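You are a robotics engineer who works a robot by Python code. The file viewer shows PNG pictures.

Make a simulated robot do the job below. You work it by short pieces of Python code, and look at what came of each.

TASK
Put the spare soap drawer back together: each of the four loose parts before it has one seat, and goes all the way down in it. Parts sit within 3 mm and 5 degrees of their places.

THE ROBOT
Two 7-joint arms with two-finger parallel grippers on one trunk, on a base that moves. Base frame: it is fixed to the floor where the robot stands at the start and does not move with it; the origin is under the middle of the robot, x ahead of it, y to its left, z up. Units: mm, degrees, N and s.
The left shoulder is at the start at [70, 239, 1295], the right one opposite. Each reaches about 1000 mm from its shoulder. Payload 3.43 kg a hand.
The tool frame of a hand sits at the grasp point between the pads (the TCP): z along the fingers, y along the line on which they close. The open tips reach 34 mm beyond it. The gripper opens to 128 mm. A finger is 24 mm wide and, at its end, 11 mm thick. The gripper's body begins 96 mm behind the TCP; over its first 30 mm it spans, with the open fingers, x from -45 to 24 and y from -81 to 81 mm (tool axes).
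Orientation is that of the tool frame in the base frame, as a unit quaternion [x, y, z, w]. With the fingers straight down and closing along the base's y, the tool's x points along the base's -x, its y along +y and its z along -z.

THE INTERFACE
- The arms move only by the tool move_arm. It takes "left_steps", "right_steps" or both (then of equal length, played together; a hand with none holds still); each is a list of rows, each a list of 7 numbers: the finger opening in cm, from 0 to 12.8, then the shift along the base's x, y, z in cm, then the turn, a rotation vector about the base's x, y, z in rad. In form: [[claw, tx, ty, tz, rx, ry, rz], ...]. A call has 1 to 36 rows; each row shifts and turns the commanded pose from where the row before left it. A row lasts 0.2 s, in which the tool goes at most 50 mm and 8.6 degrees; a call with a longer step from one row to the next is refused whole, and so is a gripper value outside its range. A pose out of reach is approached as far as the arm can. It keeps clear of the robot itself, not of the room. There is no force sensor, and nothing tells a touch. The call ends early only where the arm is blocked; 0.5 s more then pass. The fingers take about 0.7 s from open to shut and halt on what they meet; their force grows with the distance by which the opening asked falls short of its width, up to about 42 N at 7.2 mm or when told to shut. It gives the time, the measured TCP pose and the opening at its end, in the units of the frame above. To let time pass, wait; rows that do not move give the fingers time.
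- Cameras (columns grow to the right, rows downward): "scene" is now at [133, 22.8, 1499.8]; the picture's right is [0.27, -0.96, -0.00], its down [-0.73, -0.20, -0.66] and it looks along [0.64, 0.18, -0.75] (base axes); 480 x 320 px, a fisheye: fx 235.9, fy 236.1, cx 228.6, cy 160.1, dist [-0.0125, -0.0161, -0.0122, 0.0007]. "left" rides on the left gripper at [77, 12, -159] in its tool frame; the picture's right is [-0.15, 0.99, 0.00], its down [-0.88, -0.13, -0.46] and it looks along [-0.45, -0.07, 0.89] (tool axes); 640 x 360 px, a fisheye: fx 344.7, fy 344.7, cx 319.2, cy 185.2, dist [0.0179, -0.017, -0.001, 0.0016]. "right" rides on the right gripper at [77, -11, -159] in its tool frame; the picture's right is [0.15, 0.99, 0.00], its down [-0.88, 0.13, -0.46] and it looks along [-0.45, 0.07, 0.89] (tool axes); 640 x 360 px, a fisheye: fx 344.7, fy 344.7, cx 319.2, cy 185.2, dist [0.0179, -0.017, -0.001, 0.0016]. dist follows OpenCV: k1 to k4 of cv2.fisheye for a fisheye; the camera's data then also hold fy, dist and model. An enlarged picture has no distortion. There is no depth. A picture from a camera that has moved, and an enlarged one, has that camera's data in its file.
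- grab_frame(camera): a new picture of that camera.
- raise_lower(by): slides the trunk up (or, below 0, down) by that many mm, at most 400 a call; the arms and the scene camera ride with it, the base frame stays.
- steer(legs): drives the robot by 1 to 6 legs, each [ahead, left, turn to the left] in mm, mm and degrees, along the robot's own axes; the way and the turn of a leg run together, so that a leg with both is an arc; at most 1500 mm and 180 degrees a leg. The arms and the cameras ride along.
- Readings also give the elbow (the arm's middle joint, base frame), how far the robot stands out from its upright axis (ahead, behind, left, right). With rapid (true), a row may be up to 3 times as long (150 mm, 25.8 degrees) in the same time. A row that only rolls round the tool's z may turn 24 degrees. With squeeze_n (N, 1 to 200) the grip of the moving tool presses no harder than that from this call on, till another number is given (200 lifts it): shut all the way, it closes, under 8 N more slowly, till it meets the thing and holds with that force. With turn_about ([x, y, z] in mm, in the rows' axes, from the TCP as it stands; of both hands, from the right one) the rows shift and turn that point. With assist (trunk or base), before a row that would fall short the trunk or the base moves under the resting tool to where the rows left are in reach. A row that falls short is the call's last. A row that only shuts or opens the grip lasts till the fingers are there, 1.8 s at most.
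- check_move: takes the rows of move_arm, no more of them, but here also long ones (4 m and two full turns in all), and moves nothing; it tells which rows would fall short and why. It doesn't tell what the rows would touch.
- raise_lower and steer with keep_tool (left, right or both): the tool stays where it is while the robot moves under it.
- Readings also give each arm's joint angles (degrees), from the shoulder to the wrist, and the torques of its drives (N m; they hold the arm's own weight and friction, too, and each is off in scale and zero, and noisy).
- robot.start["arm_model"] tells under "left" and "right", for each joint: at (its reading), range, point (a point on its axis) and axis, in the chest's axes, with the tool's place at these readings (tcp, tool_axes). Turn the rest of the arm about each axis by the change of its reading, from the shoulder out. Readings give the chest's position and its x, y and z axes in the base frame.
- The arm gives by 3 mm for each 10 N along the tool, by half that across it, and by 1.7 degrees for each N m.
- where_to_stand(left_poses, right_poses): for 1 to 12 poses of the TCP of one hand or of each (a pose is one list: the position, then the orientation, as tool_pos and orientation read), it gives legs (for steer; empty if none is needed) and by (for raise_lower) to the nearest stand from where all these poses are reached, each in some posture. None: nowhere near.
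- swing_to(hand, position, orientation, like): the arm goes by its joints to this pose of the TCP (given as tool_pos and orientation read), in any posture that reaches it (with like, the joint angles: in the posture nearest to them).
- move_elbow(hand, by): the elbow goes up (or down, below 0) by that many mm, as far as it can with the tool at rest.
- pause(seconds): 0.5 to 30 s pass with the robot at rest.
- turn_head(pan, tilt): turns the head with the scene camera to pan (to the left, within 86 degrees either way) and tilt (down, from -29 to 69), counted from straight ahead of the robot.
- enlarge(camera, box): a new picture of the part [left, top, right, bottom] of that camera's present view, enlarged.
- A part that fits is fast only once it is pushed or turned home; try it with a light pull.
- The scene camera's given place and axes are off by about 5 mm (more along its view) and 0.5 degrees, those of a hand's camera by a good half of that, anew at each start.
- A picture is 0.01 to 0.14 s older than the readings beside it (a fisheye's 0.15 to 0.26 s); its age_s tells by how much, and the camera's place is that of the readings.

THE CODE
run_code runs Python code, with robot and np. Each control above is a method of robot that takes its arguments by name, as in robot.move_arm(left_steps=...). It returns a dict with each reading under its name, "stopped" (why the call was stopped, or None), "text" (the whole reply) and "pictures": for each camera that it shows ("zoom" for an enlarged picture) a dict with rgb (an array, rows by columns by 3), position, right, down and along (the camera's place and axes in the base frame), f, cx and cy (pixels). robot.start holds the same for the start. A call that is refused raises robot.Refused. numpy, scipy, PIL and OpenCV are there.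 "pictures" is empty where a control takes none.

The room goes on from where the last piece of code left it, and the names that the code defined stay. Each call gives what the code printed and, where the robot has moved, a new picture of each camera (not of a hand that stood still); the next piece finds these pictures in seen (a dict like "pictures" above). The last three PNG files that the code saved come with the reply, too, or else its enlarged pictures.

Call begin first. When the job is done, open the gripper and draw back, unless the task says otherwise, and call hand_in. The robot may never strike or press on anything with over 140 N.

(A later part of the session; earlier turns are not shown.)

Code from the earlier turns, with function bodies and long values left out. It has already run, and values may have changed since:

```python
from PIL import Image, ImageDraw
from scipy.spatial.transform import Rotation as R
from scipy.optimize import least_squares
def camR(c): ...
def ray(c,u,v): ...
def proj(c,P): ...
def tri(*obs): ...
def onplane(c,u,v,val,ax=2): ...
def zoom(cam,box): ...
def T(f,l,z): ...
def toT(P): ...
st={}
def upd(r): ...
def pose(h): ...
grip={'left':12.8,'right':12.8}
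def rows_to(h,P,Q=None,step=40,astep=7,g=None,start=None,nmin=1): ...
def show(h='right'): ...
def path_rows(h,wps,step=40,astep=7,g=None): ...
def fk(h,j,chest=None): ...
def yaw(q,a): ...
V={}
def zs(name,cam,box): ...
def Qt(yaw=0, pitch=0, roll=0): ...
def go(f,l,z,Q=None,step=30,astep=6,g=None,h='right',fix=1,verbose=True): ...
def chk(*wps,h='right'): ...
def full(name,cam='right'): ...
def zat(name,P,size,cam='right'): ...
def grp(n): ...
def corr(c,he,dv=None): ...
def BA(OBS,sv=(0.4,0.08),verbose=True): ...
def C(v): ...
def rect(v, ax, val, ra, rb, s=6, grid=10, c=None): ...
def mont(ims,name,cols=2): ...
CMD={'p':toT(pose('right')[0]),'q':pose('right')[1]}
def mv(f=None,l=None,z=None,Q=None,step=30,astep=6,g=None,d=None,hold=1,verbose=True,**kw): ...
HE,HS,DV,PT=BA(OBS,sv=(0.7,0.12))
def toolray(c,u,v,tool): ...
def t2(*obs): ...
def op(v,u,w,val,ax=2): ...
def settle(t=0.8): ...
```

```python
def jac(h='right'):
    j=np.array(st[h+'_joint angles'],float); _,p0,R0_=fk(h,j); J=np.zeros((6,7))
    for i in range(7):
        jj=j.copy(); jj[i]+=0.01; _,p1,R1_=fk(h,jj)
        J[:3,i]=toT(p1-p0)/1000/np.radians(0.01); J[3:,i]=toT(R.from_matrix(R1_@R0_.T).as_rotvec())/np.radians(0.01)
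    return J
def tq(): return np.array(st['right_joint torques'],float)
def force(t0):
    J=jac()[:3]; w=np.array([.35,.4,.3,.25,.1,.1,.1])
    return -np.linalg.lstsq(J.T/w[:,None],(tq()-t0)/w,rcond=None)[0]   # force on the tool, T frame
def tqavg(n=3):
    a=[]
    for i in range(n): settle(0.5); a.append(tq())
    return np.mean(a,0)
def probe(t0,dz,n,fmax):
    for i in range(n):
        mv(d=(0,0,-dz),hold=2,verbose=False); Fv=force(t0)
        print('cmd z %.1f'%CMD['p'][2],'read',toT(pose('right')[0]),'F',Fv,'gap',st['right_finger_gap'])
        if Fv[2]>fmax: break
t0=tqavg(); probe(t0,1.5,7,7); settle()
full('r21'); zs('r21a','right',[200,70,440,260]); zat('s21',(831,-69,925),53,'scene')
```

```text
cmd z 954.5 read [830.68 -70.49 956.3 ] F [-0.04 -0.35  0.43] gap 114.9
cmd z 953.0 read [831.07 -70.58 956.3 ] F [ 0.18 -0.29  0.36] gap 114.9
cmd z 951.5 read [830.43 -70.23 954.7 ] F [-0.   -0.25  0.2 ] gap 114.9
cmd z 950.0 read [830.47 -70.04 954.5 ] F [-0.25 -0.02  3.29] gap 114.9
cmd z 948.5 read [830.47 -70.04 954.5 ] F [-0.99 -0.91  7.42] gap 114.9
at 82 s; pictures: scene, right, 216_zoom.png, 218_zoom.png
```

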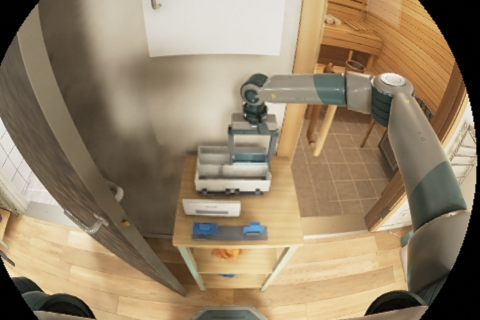

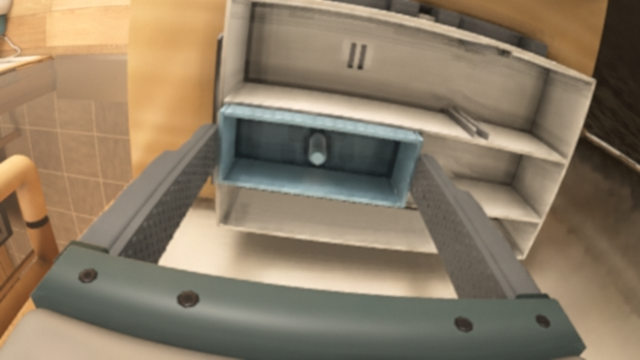

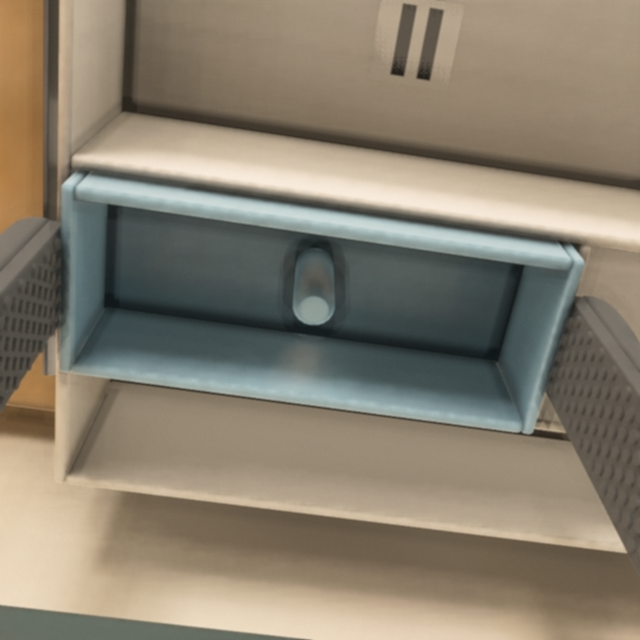

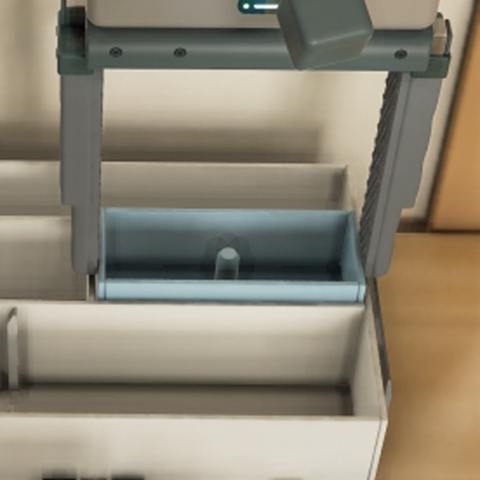

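```python
mv(z=951.5,hold=1)
mv(g=12.4,hold=4); mv(z=970,step=6); mv(g=10.4,hold=4); mv(z=963.5,step=3)
t0=tqavg(); zs('r22a','right',[200,70,440,260]); probe(t0,1.5,10,18); settle()
full('r23'); zs('r23a','right',[200,70,440,260]); zat('s23',(831,-69,925),53,'scene')
```

```text
cmd [830.7 -70.9 951.5] err [0.08 0.9  3.  ] rot [-0.24 -0.09  0.08] gap 114.9 tq [22.77, -1.0, 5.84, -2.05, -0.09, -0.37, -0.12]
cmd [830.7 -70.9 951.5] err [-1.25  0.88  1.3 ] rot [-0.24 -0.09  0.08] gap 123.8 tq [23.35, -1.3, 6.57, -2.5, -0.02, -0.06, -0.15]
cmd [830.7 -70.9 970. ] err [-0.5   2.45  0.1 ] rot [-0.24 -0.09  0.08] gap 123.8 tq [23.85, -1.34, 6.84, -2.57, 0.05, -0.02, -0.2]
cmd [830.7 -70.9 970. ] err [-0.22  1.88  0.5 ] rot [-0.34  0.04  0.08] gap 103.5 tq [23.62, -0.95, 6.73, -2.66, 0.0, -0.1, -0.18]
cmd [830.7 -70.9 963.5] err [1.24 0.55 2.3 ] rot [-0.34  0.04 -0.04] gap 103.5 tq [23.24, -1.03, 6.55, -2.36, -0.11, -0.13, -0.23]
cmd z 962.0 read [830.54 -69.23 963.2 ] F [ 0.08 -0.14  0.47] gap 103.5
cmd z 960.5 read [831.02 -69.85 961.8 ] F [0.2  0.04 0.55] gap 103.5
cmd z 959.0 read [832.   -71.49 960.4 ] F [ 0.13 -0.4   0.73] gap 103.5
cmd z 957.5 read [832.   -71.49 960.1 ] F [-0.09 -0.4   3.31] gap 103.5
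cmd z 956.0 read [831.8  -71.45 960.1 ] F [ 1.16 -0.14  3.34] gap 103.5
cmd z 954.5 read [831.8  -71.45 960.1 ] F [-0.24 -0.72  6.81] gap 103.5
cmd z 953.0 read [831.71 -71.43 960.  ] F [-0.76 -1.39 11.01] gap 103.5
cmd z 951.5 read [831.82 -71.35 960.  ] F [-1.28 -1.47 12.02] gap 103.5
cmd z 950.0 read [831.82 -71.35 959.9 ] F [-1.6  -1.7  13.84] gap 103.5
cmd z 948.5 read [831.84 -71.25 959.9 ] F [-1.81 -1.94 16.88] gap 103.5
at 97 s; pictures: scene, right, 228_zoom.png, 241_zoom.png, 243_zoom.png
```

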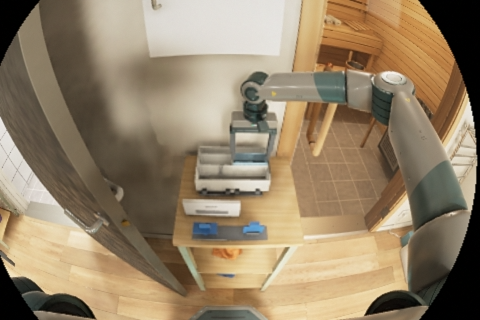

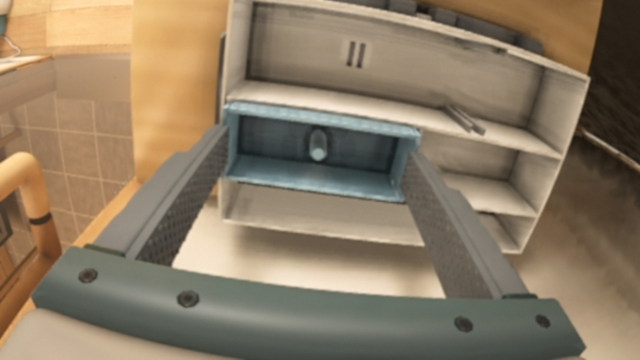

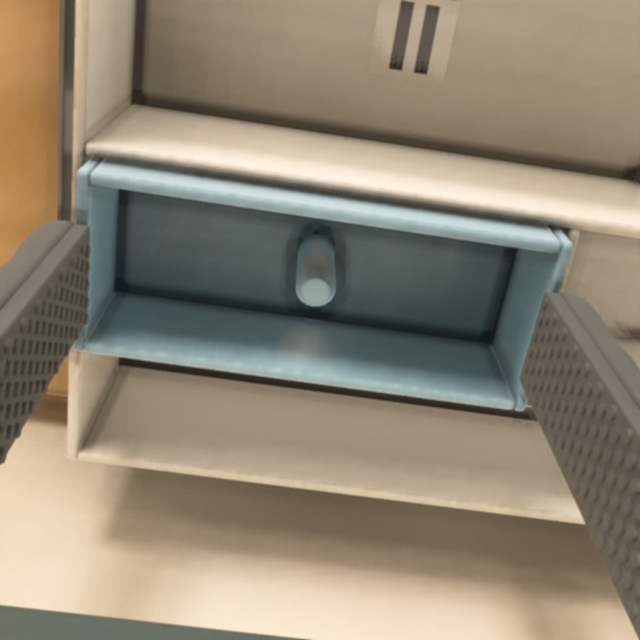

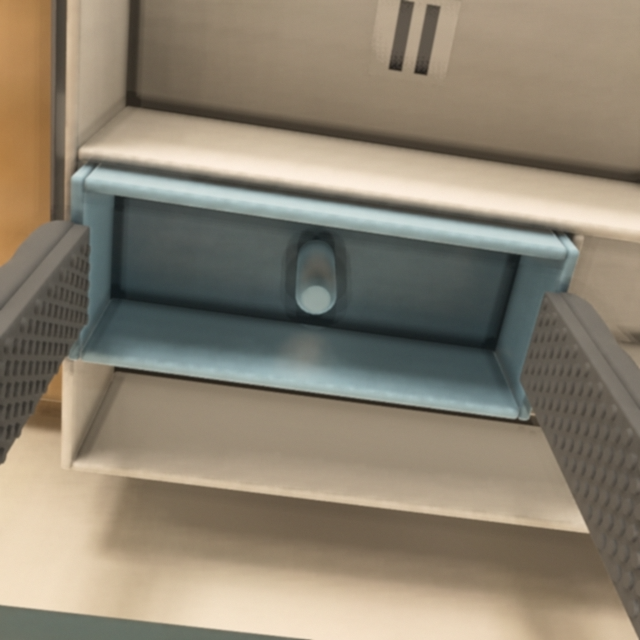

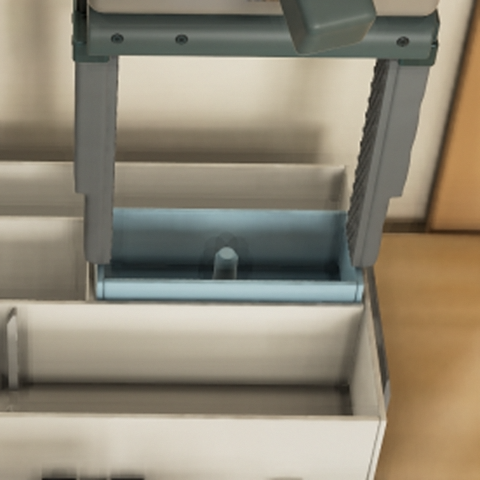

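```python
mv(z=962,step=4); mv(z=982,step=10); mv(g=12.8,hold=3)
mv(805,-20,982,step=15); settle()
full('r24'); zs('r24a','right',[190,20,410,240]); zs('r24b','right',[330,50,550,270]); zat('s24',(815,-10,915),90,'scene')
```

```text
cmd [830.7 -70.9 962. ] err [1.49 1.72 1.1 ] rot [-0.14 -0.21  0.08] gap 103.5 tq [23.71, -1.1, 6.65, -2.21, -0.06, -0.04, -0.13]
cmd [830.7 -70.9 982. ] err [-0.15  0.74  1.4 ] rot [-0.15 -0.33  0.08] gap 103.5 tq [23.58, -1.87, 6.76, -2.99, 0.04, -0.03, -0.16]
cmd [830.7 -70.9 982. ] err [0.45 1.64 0.9 ] rot [-0.11  0.01  0.08] gap 127.7 tq [23.17, -1.12, 6.8, -2.89, -0.03, -0.07, -0.15]
cmd [805. -20. 982.] err [0.08 0.41 1.6 ] rot [-0.11  0.01  0.08] gap 127.7 tq [22.8, -0.9, 6.9, -2.49, 0.02, -0.08, -0.18]
at 103 s; pictures: scene, right, 251_zoom.png, 252_zoom.png, 254_zoom.png
```

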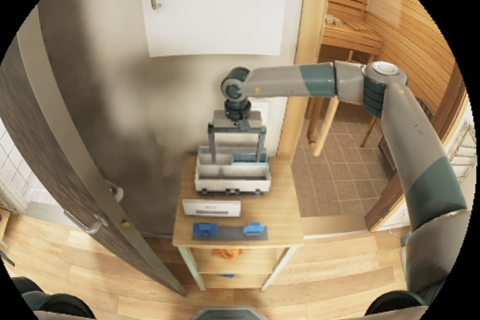

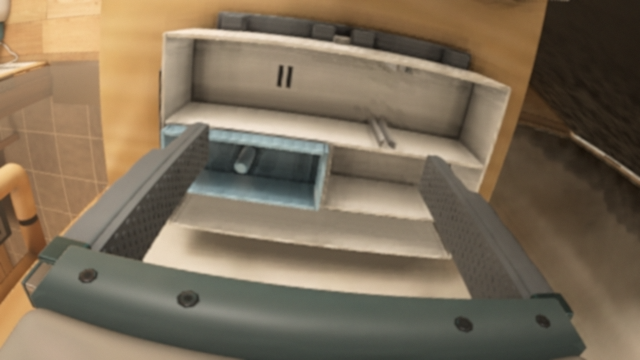

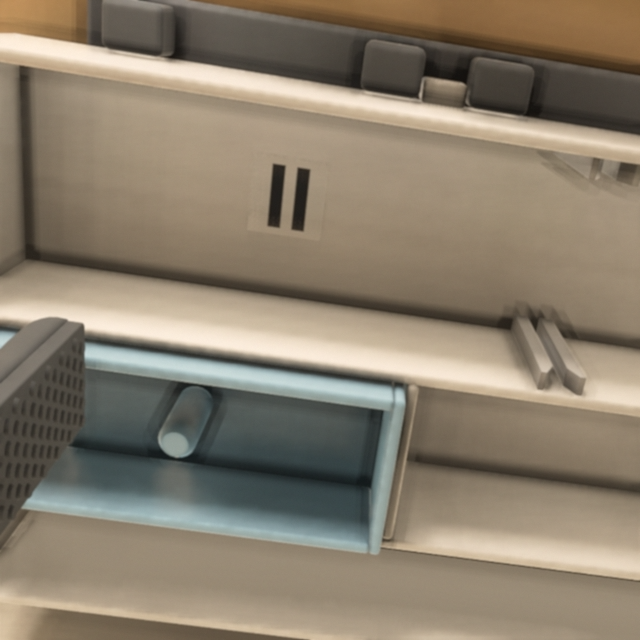

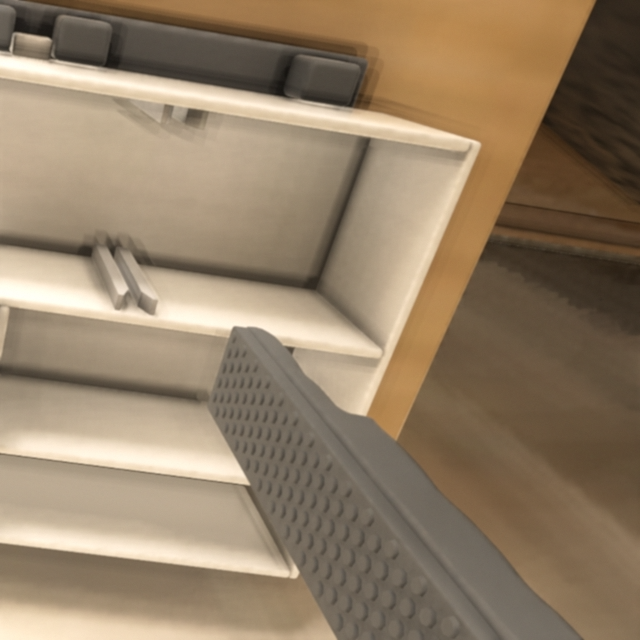

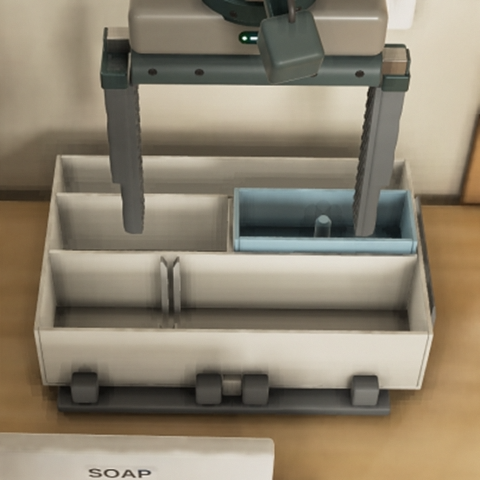

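```python
mv(750,10,990,step=20); mv(720,30,1015,step=20); mv(620,73,1015,step=25); mv(594,73,985,Qt(-0.7),g=7.0,step=15); mv(z=955,step=15); settle()
full('r25'); zs('r25a','right',[240,50,400,210]); zat('s25',(593,73,890),45,'scene')
```

```text
cmd [750.  10. 990.] err [-1.54 -0.79  1.8 ] rot [-0.13 -0.1   0.08] gap 127.7 tq [22.09, -0.76, 7.03, -2.46, 0.02, 0.02, -0.17]
cmd [ 720.   30. 1015.] err [0.1  0.53 1.5 ] rot [-0.13 -0.1   0.08] gap 127.7 tq [21.08, -1.31, 7.18, -2.64, 0.02, 0.01, -0.13]
cmd [ 620.   73. 1015.] err [ 0.23 -0.71  2.2 ] rot [-0.11  0.01  0.08] gap 127.7 tq [19.2, -0.22, 6.75, -2.61, 0.03, -0.09, -0.23]
cmd [594.  73. 985.] err [0.37 1.26 2.4 ] rot [-0.11  0.01  0.08] gap 103.5 tq [19.32, -0.27, 6.61, -1.77, -0.01, -0.08, -0.22]
cmd [594.  73. 955.] err [-0.29  0.07  0.1 ] rot [0.   0.   0.08] gap 79.5 tq [19.94, -1.79, 6.59, -1.55, -0.02, -0.07, -0.2]
at 110 s; pictures: scene, right, 263_zoom.png, 265_zoom.png
```

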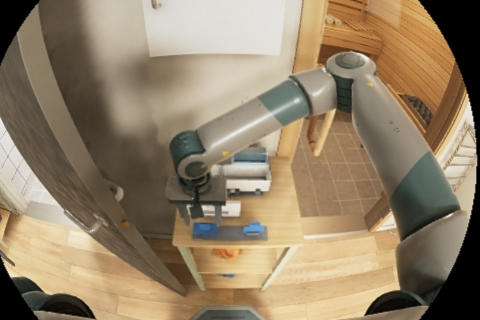

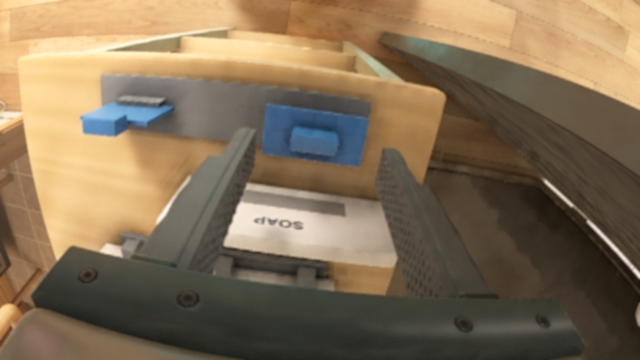

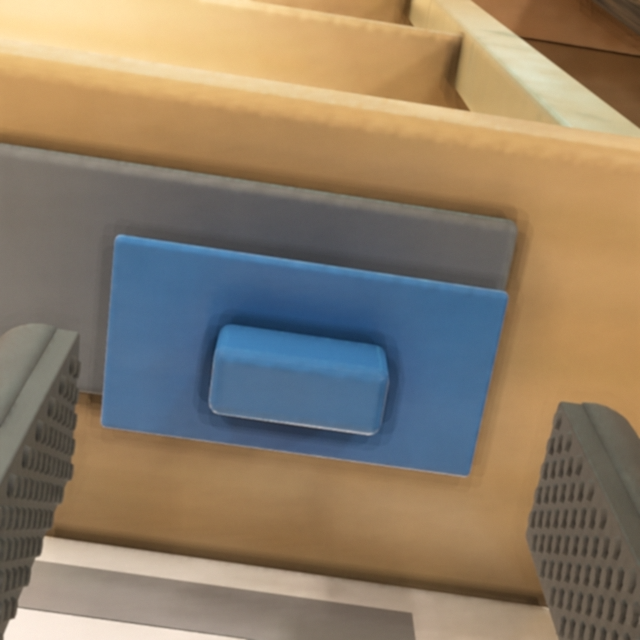

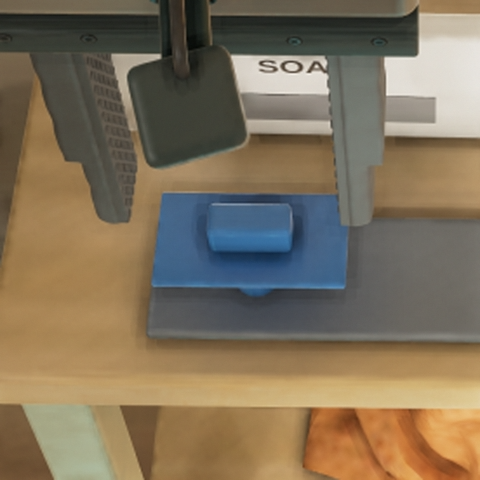

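```python
print(st['right_finger_gap'],toT(pose('right')[0]))
for n,a,b in (('nr',(115,234),(347,289)),('nl',(509,292),(151,287)),('fr',(101,426),(351,193)),('fl',(468,476),(161,192))):
    print(n,t2(('r25a',*a),('s25',*b)),op('r25a',*a,887.7))
for n,o in dict(tab_fr=[('r25a',209,412),('r8b',166,248),('r9b',303,533)],tab_fl=[('r25a',379,436),('r8b',346,278),('r9b',315,371)],tab_nl=[('r25a',390,380),('r8b',360,198),('r9b',243,360)],tab_nr=[('r25a',214,356),('r8b',177,166),('r9b',236,524)]).items():
    print(n,t2(*o))
mont([rect('r25a',2,887.7,(120,25),(620,565),s=8,grid=5),rect('r3c',0,593,(120,25),(910,850),s=8,grid=5)],'a1.png',1)
```

```text
71.8 [593.67  73.39 955.4 ]
nr (array([573.73,  36.89, 890.88]), [1.39, 1.39]) [575.59  35.47 887.7 ]
nl (array([579.93, 109.74, 875.56]), [1.26, 1.26]) [576.47 106.25 887.7 ]
fr (array([606.82,  36.89, 898.81]), [0.74, 0.74]) [612.29  35.1  887.7 ]
fl (array([625.19, 112.07, 860.58]), [1.5, 1.5]) [613.03 105.7  887.7 ]
tab_fr (array([599.5 ,  57.23, 903.97]), [1.58, 0.69, 0.9])
tab_fl (array([599.87,  87.34, 904.26]), [1.66, 1.03, 0.67])
tab_nl (array([588.05,  87.41, 906.36]), [1.95, 1.04, 1.2])
tab_nr (array([587.74,  57.5 , 906.35]), [2.13, 1.02, 1.4])
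at 110 s; pictures: a1.png
```

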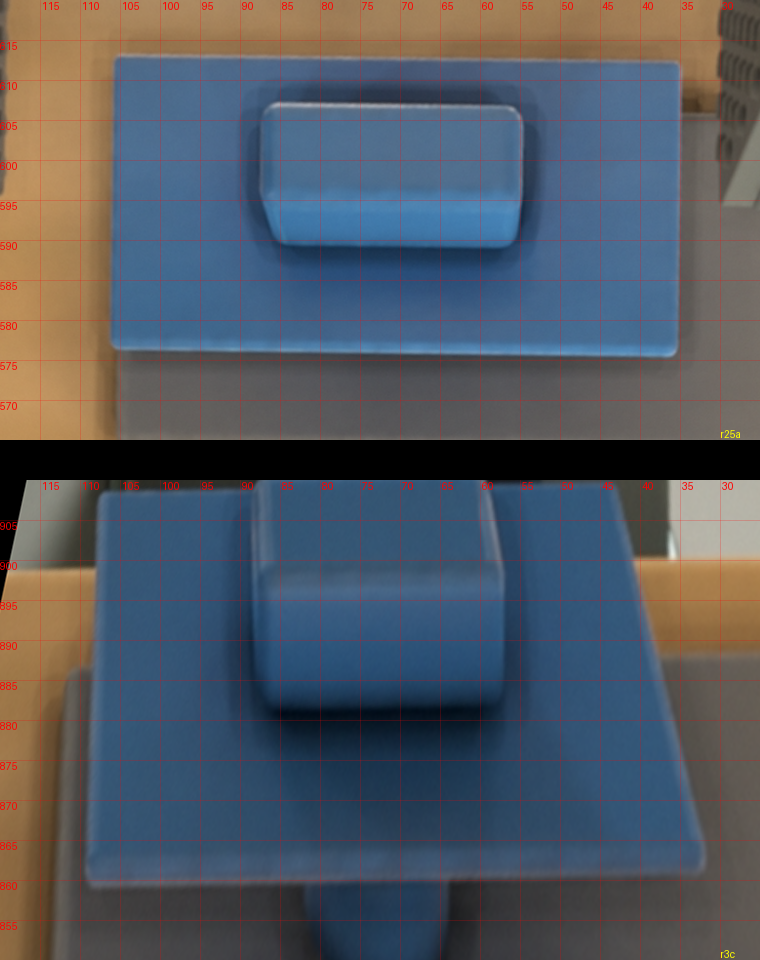

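```python
def intool(v,u,w,val,ax=2):
    o,d=toolray(corr(V[v],HE),u,w,V[v]['tool']); return o+d*(val-o[ax])/d[ax]
print(intool('r25a',78,333,31),intool('r25a',560,403,31),intool('r25a',528,535,31))
mv(595,70.3,None,Qt(-0.7),g=5.0,hold=4); mv(z=921,step=8); settle()
full('r26'); zs('r26a','right',[240,70,400,230]); zat('s26',(593,73,890),45,'scene')
```

```text
[ 11.37 -37.75  31.  ] [11.01 37.71 31.  ] [-12.42  37.86  31.  ]
cmd [595.   70.3 955. ] err [-0.45  0.03  1.4 ] rot [-0.24 -0.09 -0.04] gap 51.6 tq [18.98, -1.27, 6.11, -1.36, 0.03, -0.02, -0.2]
cmd [595.   70.3 921. ] err [-0.43  1.05 -0.6 ] rot [-0.34  0.04 -0.04] gap 50.7 tq [18.97, -1.85, 6.18, -0.76, -0.08, -0.16, -0.12]
at 113 s; pictures: scene, right, 271_zoom.png, 273_zoom.png
```

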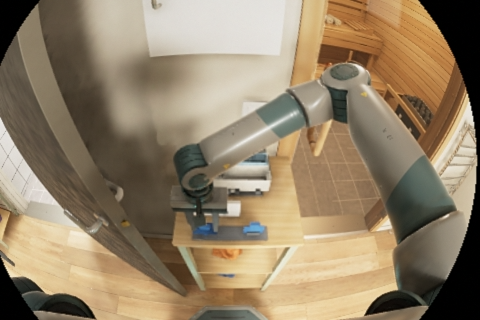

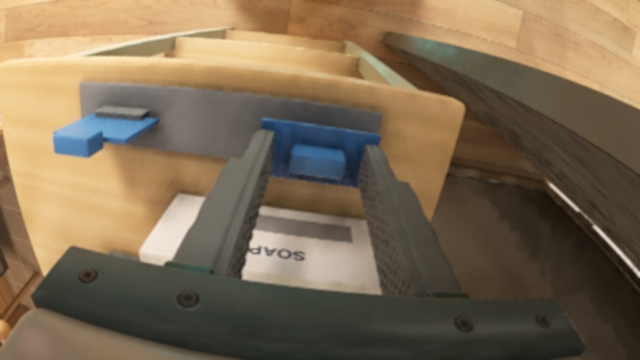

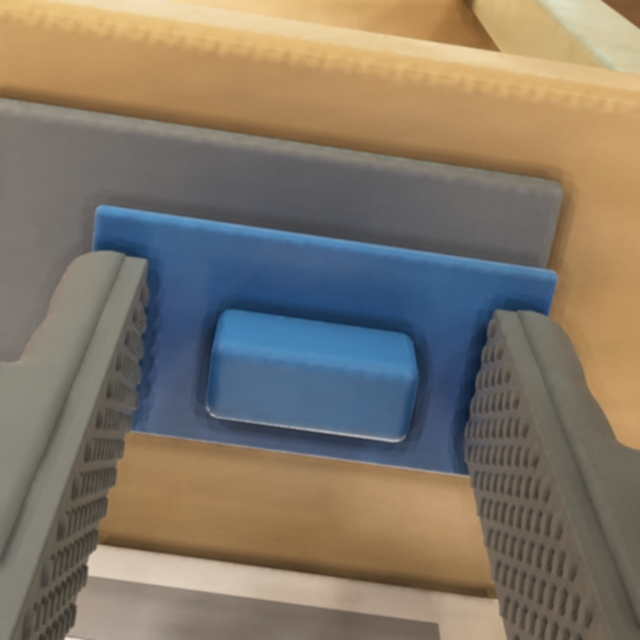

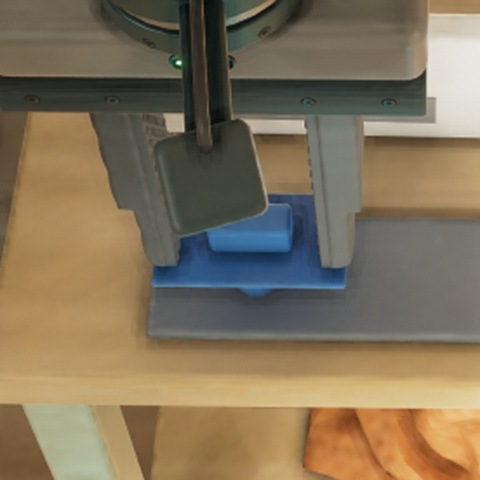

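```python
t0=tqavg()
r=upd(robot.move_arm(right_steps=[[0,0,0,0,0,0,0]]*2,squeeze_n=20)); grip['right']=0; settle(); print(st['right_finger_gap'],force(t0))
full('r27'); zs('r27a','right',[240,70,400,230])
for i in range(4):
    mv(d=(0,0,4),step=2,verbose=False); print(force(t0))
mv(z=960,step=4); settle()
full('r28'); zs('r28a','right',[240,70,400,230]); zat('s28',(593,73,900),45,'scene')
```

```text
29.0 [-0.2   0.15  0.24]
[ 0.48  0.82 -1.54]
[ 0.19  0.65 -1.3 ]
[-0.28  0.13 -0.21]
[-0.16  0.38 -1.49]
cmd [595.   70.3 960. ] err [0.94 0.76 1.4 ] rot [-0.34  0.04 -0.04] gap 29.0 tq [19.14, -1.22, 6.46, -1.72, 0.06, -0.03, -0.24]
at 123 s; pictures: scene, right, 281_zoom.png, 289_zoom.png, 291_zoom.png
```

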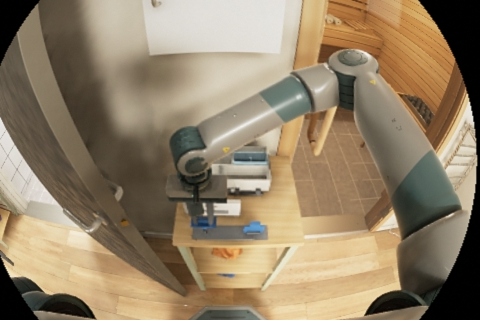

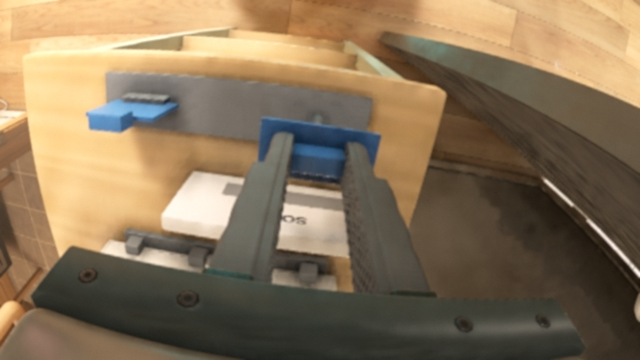

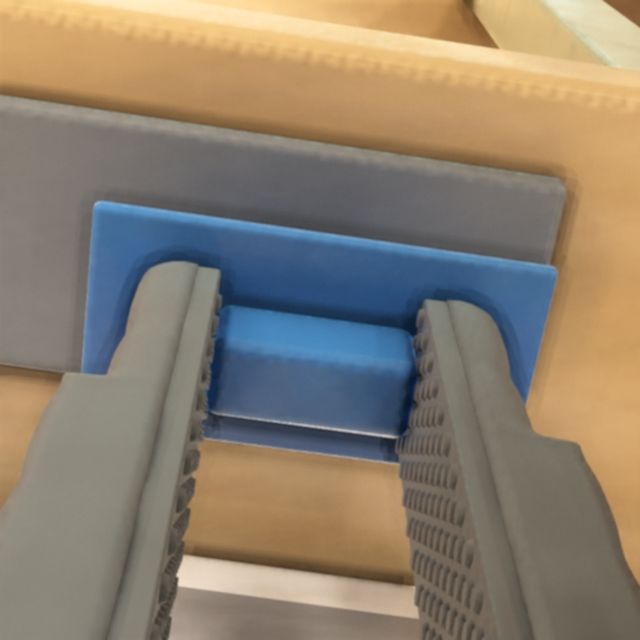

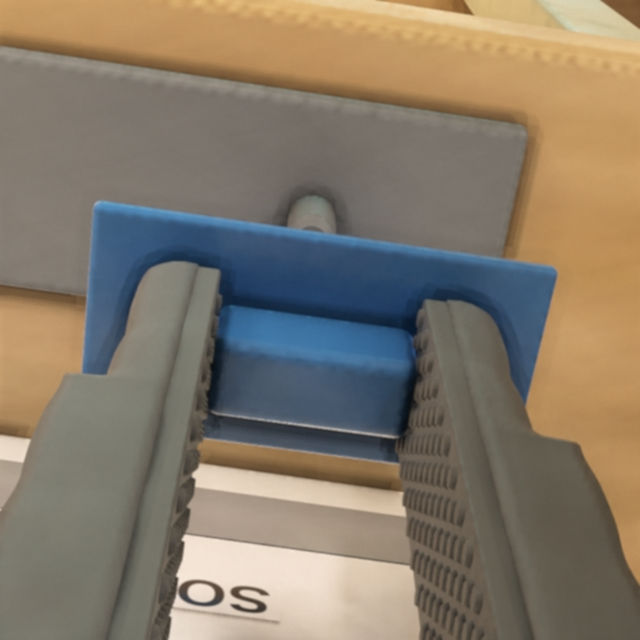

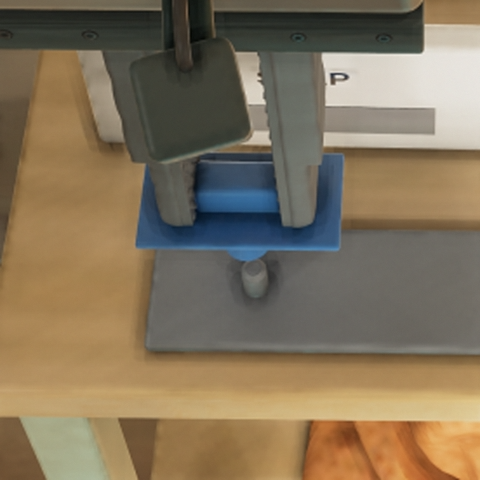

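```python
mv(z=1010,step=15); mv(620,-70,1010,step=25); mv(740,-70.5,997,step=25); mv(830.5,-70.5,996,step=15); settle()
full('r29'); zs('r29a','right',[200,70,440,260]); zs('r29b','right',[250,70,390,210]); zat('s29',(831,-69,935),45,'scene')
```

```text
cmd [ 595.    70.3 1010. ] err [ 0.17 -0.92  1.6 ] rot [-0.34  0.04 -0.15] gap 29.0 tq [18.9, -0.62, 6.44, -2.52, 0.03, -0.05, -0.24]
cmd [ 620.  -70. 1010.] err [-1.44  2.34  1.3 ] rot [-0.34  0.04 -0.04] gap 29.0 tq [19.16, -1.88, 5.85, -2.07, 0.06, -0.02, -0.09]
cmd [740.  -70.5 997. ] err [ 0.55 -0.1   0.  ] rot [-0.34  0.04 -0.15] gap 29.0 tq [21.77, -1.52, 6.69, -2.02, -0.1, -0.1, -0.1]
cmd [830.5 -70.5 996. ] err [0.44 0.26 3.5 ] rot [ 0.21 -0.14 -0.04] gap 29.0 tq [23.96, -1.3, 6.59, -2.67, -0.07, -0.15, -0.09]
at 130 s; pictures: scene, right, 299_zoom.png, 300_zoom.png, 302_zoom.png
```

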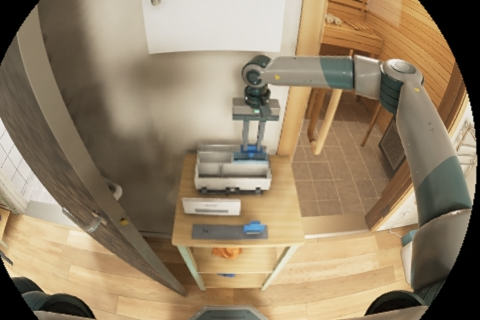

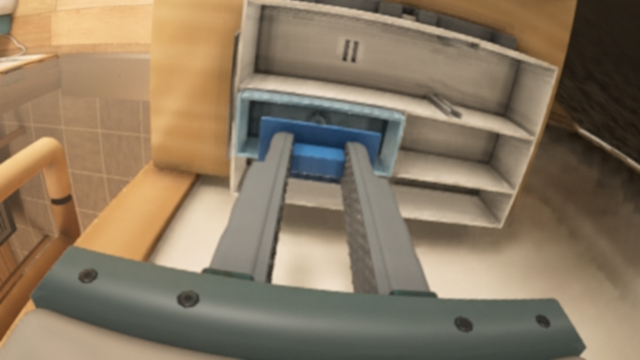

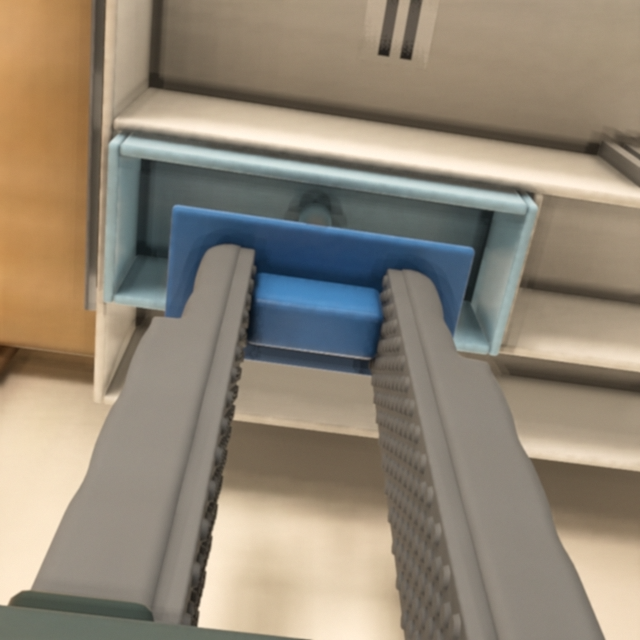

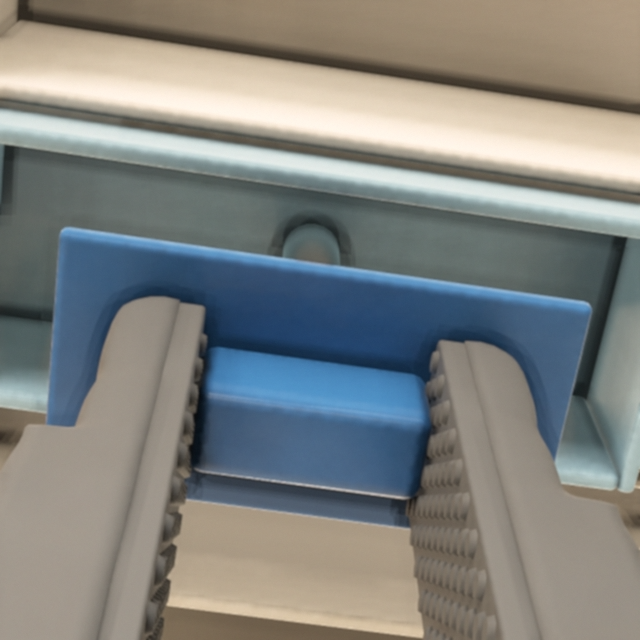

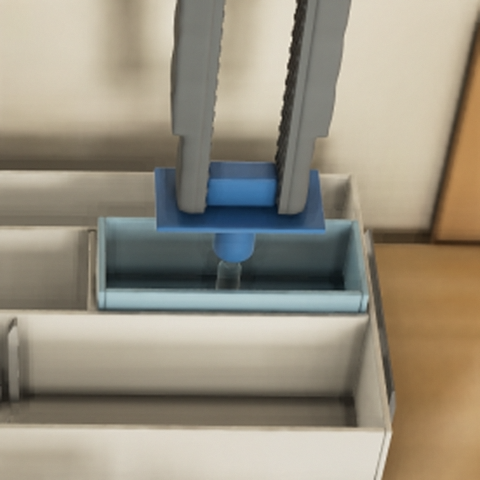

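```python
def fitrect(v,pts,size,z0=None,fixz=False,c=None):
    # pts: {(sf,sl):(u,v)}, sf=+1 far, sl=+1 left ; size=(df,dl)
    c=C(v) if c is None else c
    keys=list(pts); uv=np.array([pts[k] for k in keys],float)
    P0=np.mean([toT(onplane(c,*pts[k],z0)) for k in keys],0)
    def res(x):
        a=np.radians(x[3]); z=z0 if fixz else x[2]
        P=[T(x[0]+k[0]*size[0]/2*np.cos(a)-k[1]*size[1]/2*np.sin(a),x[1]+k[0]*size[0]/2*np.sin(a)+k[1]*size[1]/2*np.cos(a),z) for k in keys]
        return np.r_[(proj(c,P)-uv).ravel(),1e-3*(x[2]-z0)]
    s=least_squares(res,np.r_[P0,0]); return s.x,np.round(np.abs(s.fun).max(),1)
print('cup in hand',fitrect('r14a',{(-1,-1):(62,187),(-1,1):(584,261),(1,-1):(60,371),(1,1):(532,434)},(45,116),968),toT(V['r14a']['tool'][0]))
print('cup',fitrect('r29a',{(-1,-1):(108,139),(-1,1):(539,207),(1,-1):(102,302),(1,1):(498,356)},(45,116),930),toT(V['r29a']['tool'][0]))
print('cap stand',fitrect('r25a',{(-1,-1):(115,235),(-1,1):(509,293),(1,-1):(101,426),(1,1):(468,476)},(36.5,71),888),toT(V['r25a']['tool'][0]))
print('cap',fitrect('r29b',{(-1,-1):(61,229),(-1,1):(592,304)},(36.5,71),965))
mont([rect('r29a',2,930.5,(0,-140),(860,800),s=7,grid=5),rect('r29a',2,965,(0,-140),(860,800),s=7,grid=5)],'a1.png',1)
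mont([rect('s29',0,830,(-30,-110),(975,905),s=9,grid=5)],'a2.png',1)
```

```text
cup in hand (array([ 699.64, -109.96,  968.38,   -0.62]), np.float64(1.5)) [ 700.45 -110.28  993.  ]
cup (array([831.09, -68.59, 931.19,  -0.99]), np.float64(2.2)) [830.72 -70.3  999.6 ]
cap stand (array([594.7 ,  70.67, 886.92,  -0.68]), np.float64(0.5)) [593.67  73.39 955.4 ]
cap (array([830.93, -68.68, 963.88,  -0.54]), np.float64(0.0))
at 130 s; pictures: a1.png, a2.png
```

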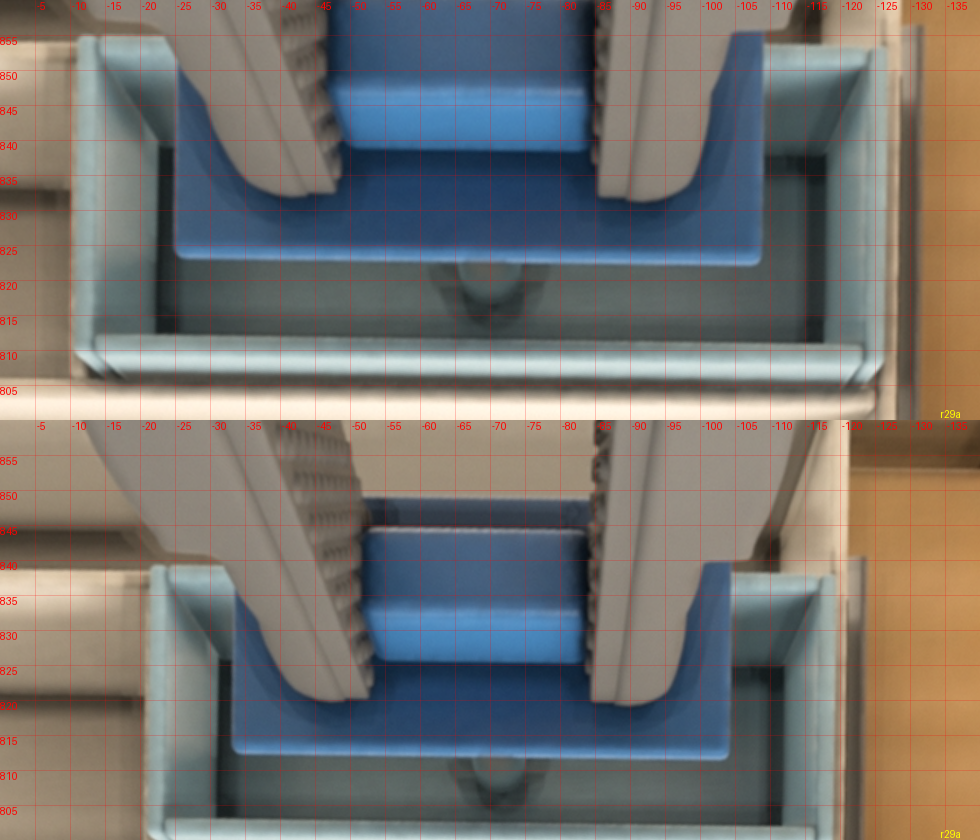

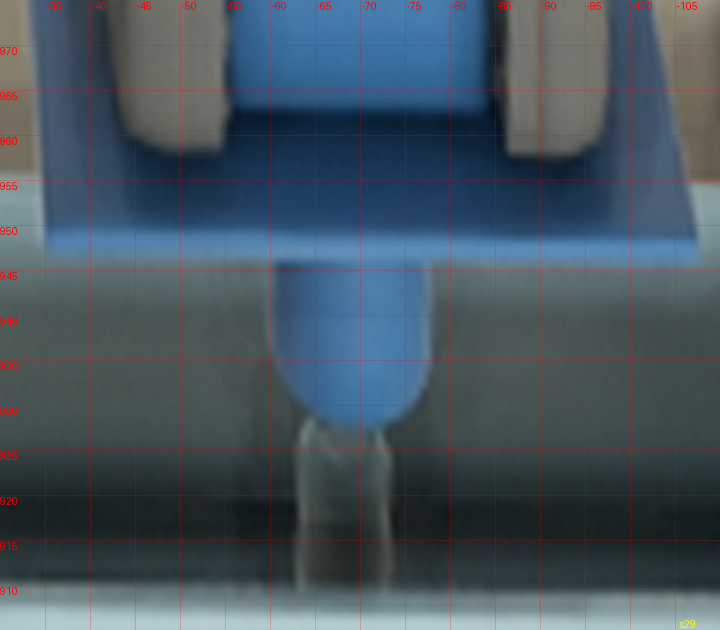

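```python
mv(d=(0.1,0.5,-8),step=3); t0=tqavg()
zat('s30',(831,-69,935),45,'scene')
probe(t0,2,8,4); settle()
full('r31'); zs('r31a','right',[200,70,440,260]); zat('s31',(831,-69,935),45,'scene')
```

```text
cmd [830.6 -70.  988. ] err [0.51 1.05 2.8 ] rot [ 0.1  -0.13 -0.04] gap 29.0 tq [23.12, -1.87, 6.73, -3.01, -0.07, -0.15, -0.09]
cmd z 986.0 read [829.83 -69.7  987.  ] F [ 0.12 -0.29  0.18] gap 29.0
cmd z 984.0 read [830.41 -68.39 985.7 ] F [ 0.18 -0.13  0.07] gap 29.0
cmd z 982.0 read [830.27 -68.56 982.8 ] F [ 0.44 -0.26  0.3 ] gap 29.0
cmd z 980.0 read [831.41 -68.5  982.4 ] F [ 0.24 -0.3   0.37] gap 29.0
cmd z 978.0 read [830.46 -69.63 978.9 ] F [ 0.09 -0.52  0.51] gap 29.0
cmd z 976.0 read [830.76 -70.1  977.2 ] F [ 0.36 -0.19  0.07] gap 29.0
cmd z 974.0 read [831.13 -69.36 975.8 ] F [ 0.17 -0.36  0.64] gap 29.0
cmd z 972.0 read [831.23 -70.3  972.9 ] F [ 0.23 -0.08 -0.08] gap 29.0
at 139 s; pictures: scene, right, 309_zoom.png, 320_zoom.png, 322_zoom.png
```

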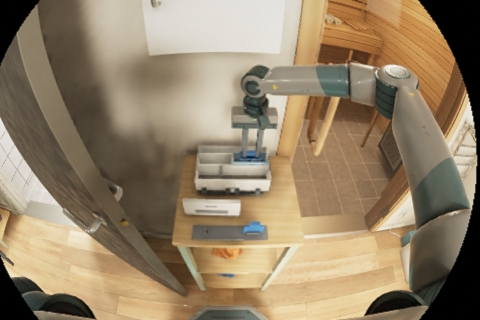

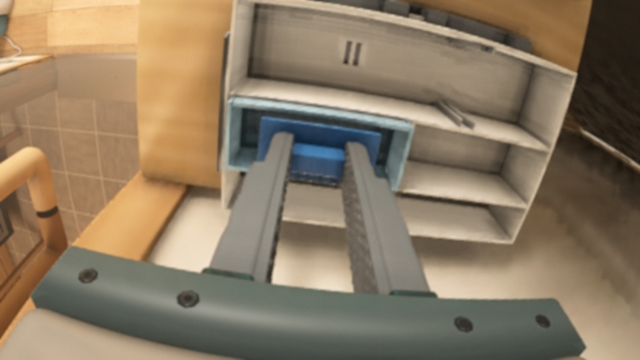

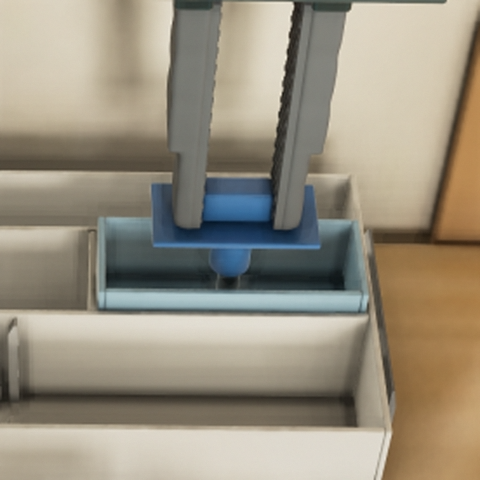

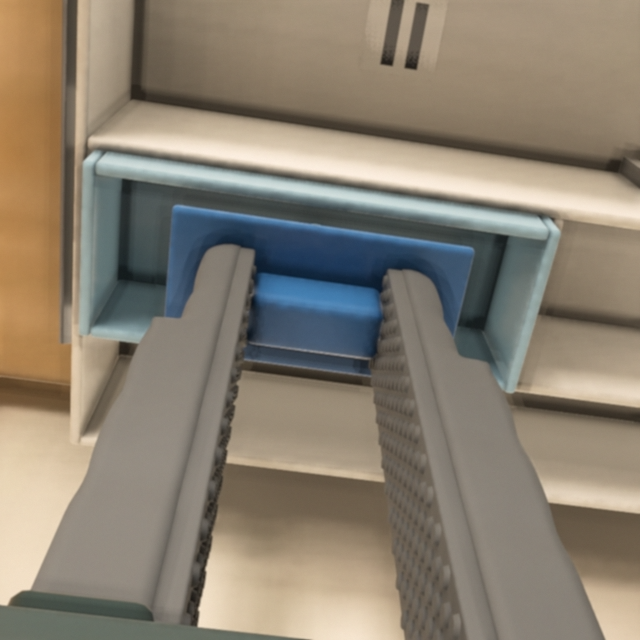

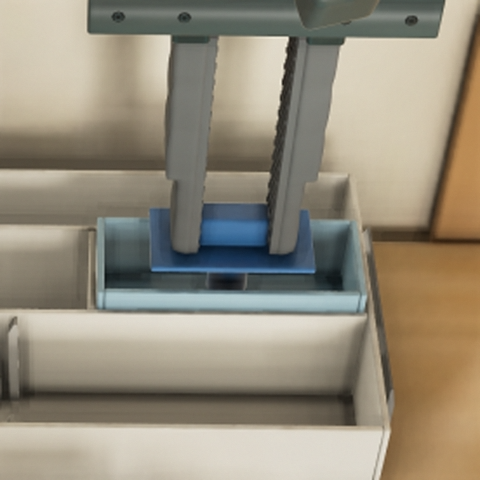

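```python
probe(t0,1.5,16,6); settle()
full('r32'); zs('r32a','right',[200,70,440,260]); zat('s32',(831,-69,935),45,'scene')
```

```text
cmd z 970.5 read [829.98 -71.36 971.2 ] F [ 0.44 -0.24  0.42] gap 29.0
cmd z 969.0 read [830.39 -70.43 971.4 ] F [-0.09 -0.17  0.61] gap 29.0
cmd z 967.5 read [830.18 -69.97 968.7 ] F [ 0.26 -0.19  0.16] gap 29.0
cmd z 966.0 read [830.4  -69.41 967.3 ] F [ 0.16 -0.39  0.97] gap 29.0
cmd z 964.5 read [830.73 -70.71 965.8 ] F [ 0.47 -0.25 -0.05] gap 29.0
cmd z 963.0 read [830.39 -70.43 965.3 ] F [ 0.35 -0.21 -0.14] gap 29.0
cmd z 961.5 read [830.86 -68.69 963.1 ] F [ 0.25 -0.38 -0.03] gap 29.0
cmd z 960.0 read [830.06 -70.05 961.6 ] F [ 0.39 -0.07  0.21] gap 29.0
cmd z 958.5 read [830.81 -69.4  959.9 ] F [ 0.33 -0.04  1.42] gap 29.0
cmd z 957.0 read [830.81 -69.4  959.8 ] F [ 0.05 -0.21  4.11] gap 29.0
cmd z 955.5 read [830.83 -69.3  959.7 ] F [-0.19 -0.57  5.09] gap 29.0
cmd z 954.0 read [830.97 -69.12 959.6 ] F [ 0.88 -0.96  7.1 ] gap 29.0
at 149 s; pictures: scene, right, 338_zoom.png, 340_zoom.png
```

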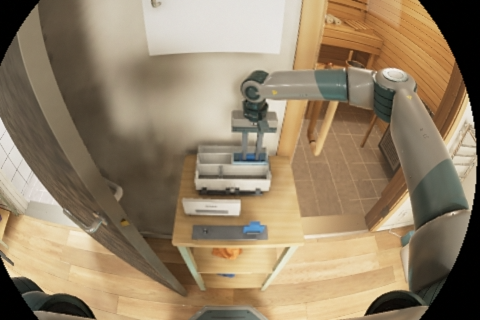

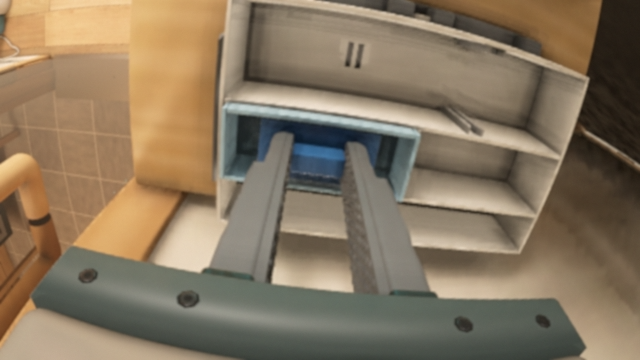

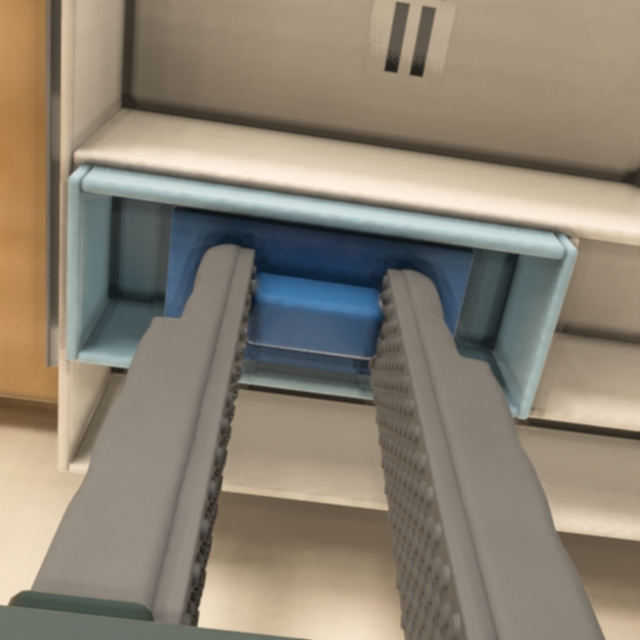

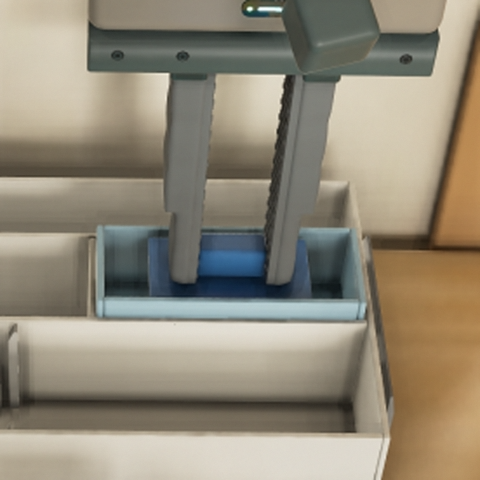

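```python
probe(t0,2,7,18); settle()
full('r33'); zs('r33a','right',[200,70,440,260])
mv(z=958,step=3); mv(g=4.4,hold=5); mv(z=990,step=8); settle()
full('r34'); zs('r34a','right',[200,70,440,260]); zat('s34',(831,-69,935),45,'scene')
```

```text
cmd z 952.0 read [829.97 -69.01 958.7 ] F [-0.97 -0.85 10.34] gap 29.0
cmd z 950.0 read [830.19 -68.96 958.8 ] F [ 0.1  -1.38 13.81] gap 29.0
cmd z 948.0 read [830.31 -68.88 958.7 ] F [-0.27 -1.72 17.12] gap 29.0
cmd z 946.0 read [830.33 -68.78 958.6 ] F [-0.6  -2.32 19.69] gap 29.0
cmd [830.6 -70.  958. ] err [-0.53  0.97  1.1 ] rot [ 0.19 -0.37 -0.04] gap 29.0 tq [22.91, -1.27, 6.44, -1.94, 0.21, 0.09, -0.3]
cmd [830.6 -70.  958. ] err [-0.98  0.76  0.5 ] rot [ 0.19 -0.37 -0.04] gap 44.1 tq [23.13, -1.17, 6.68, -2.53, -0.04, -0.1, -0.15]
cmd [830.6 -70.  990. ] err [-0.06 -0.67  2.5 ] rot [ 0.06 -0.47 -0.04] gap 44.1 tq [23.27, -1.15, 7.11, -2.86, 0.03, -0.04, -0.23]
at 157 s; pictures: scene, right, 348_zoom.png, 354_zoom.png, 356_zoom.png
```

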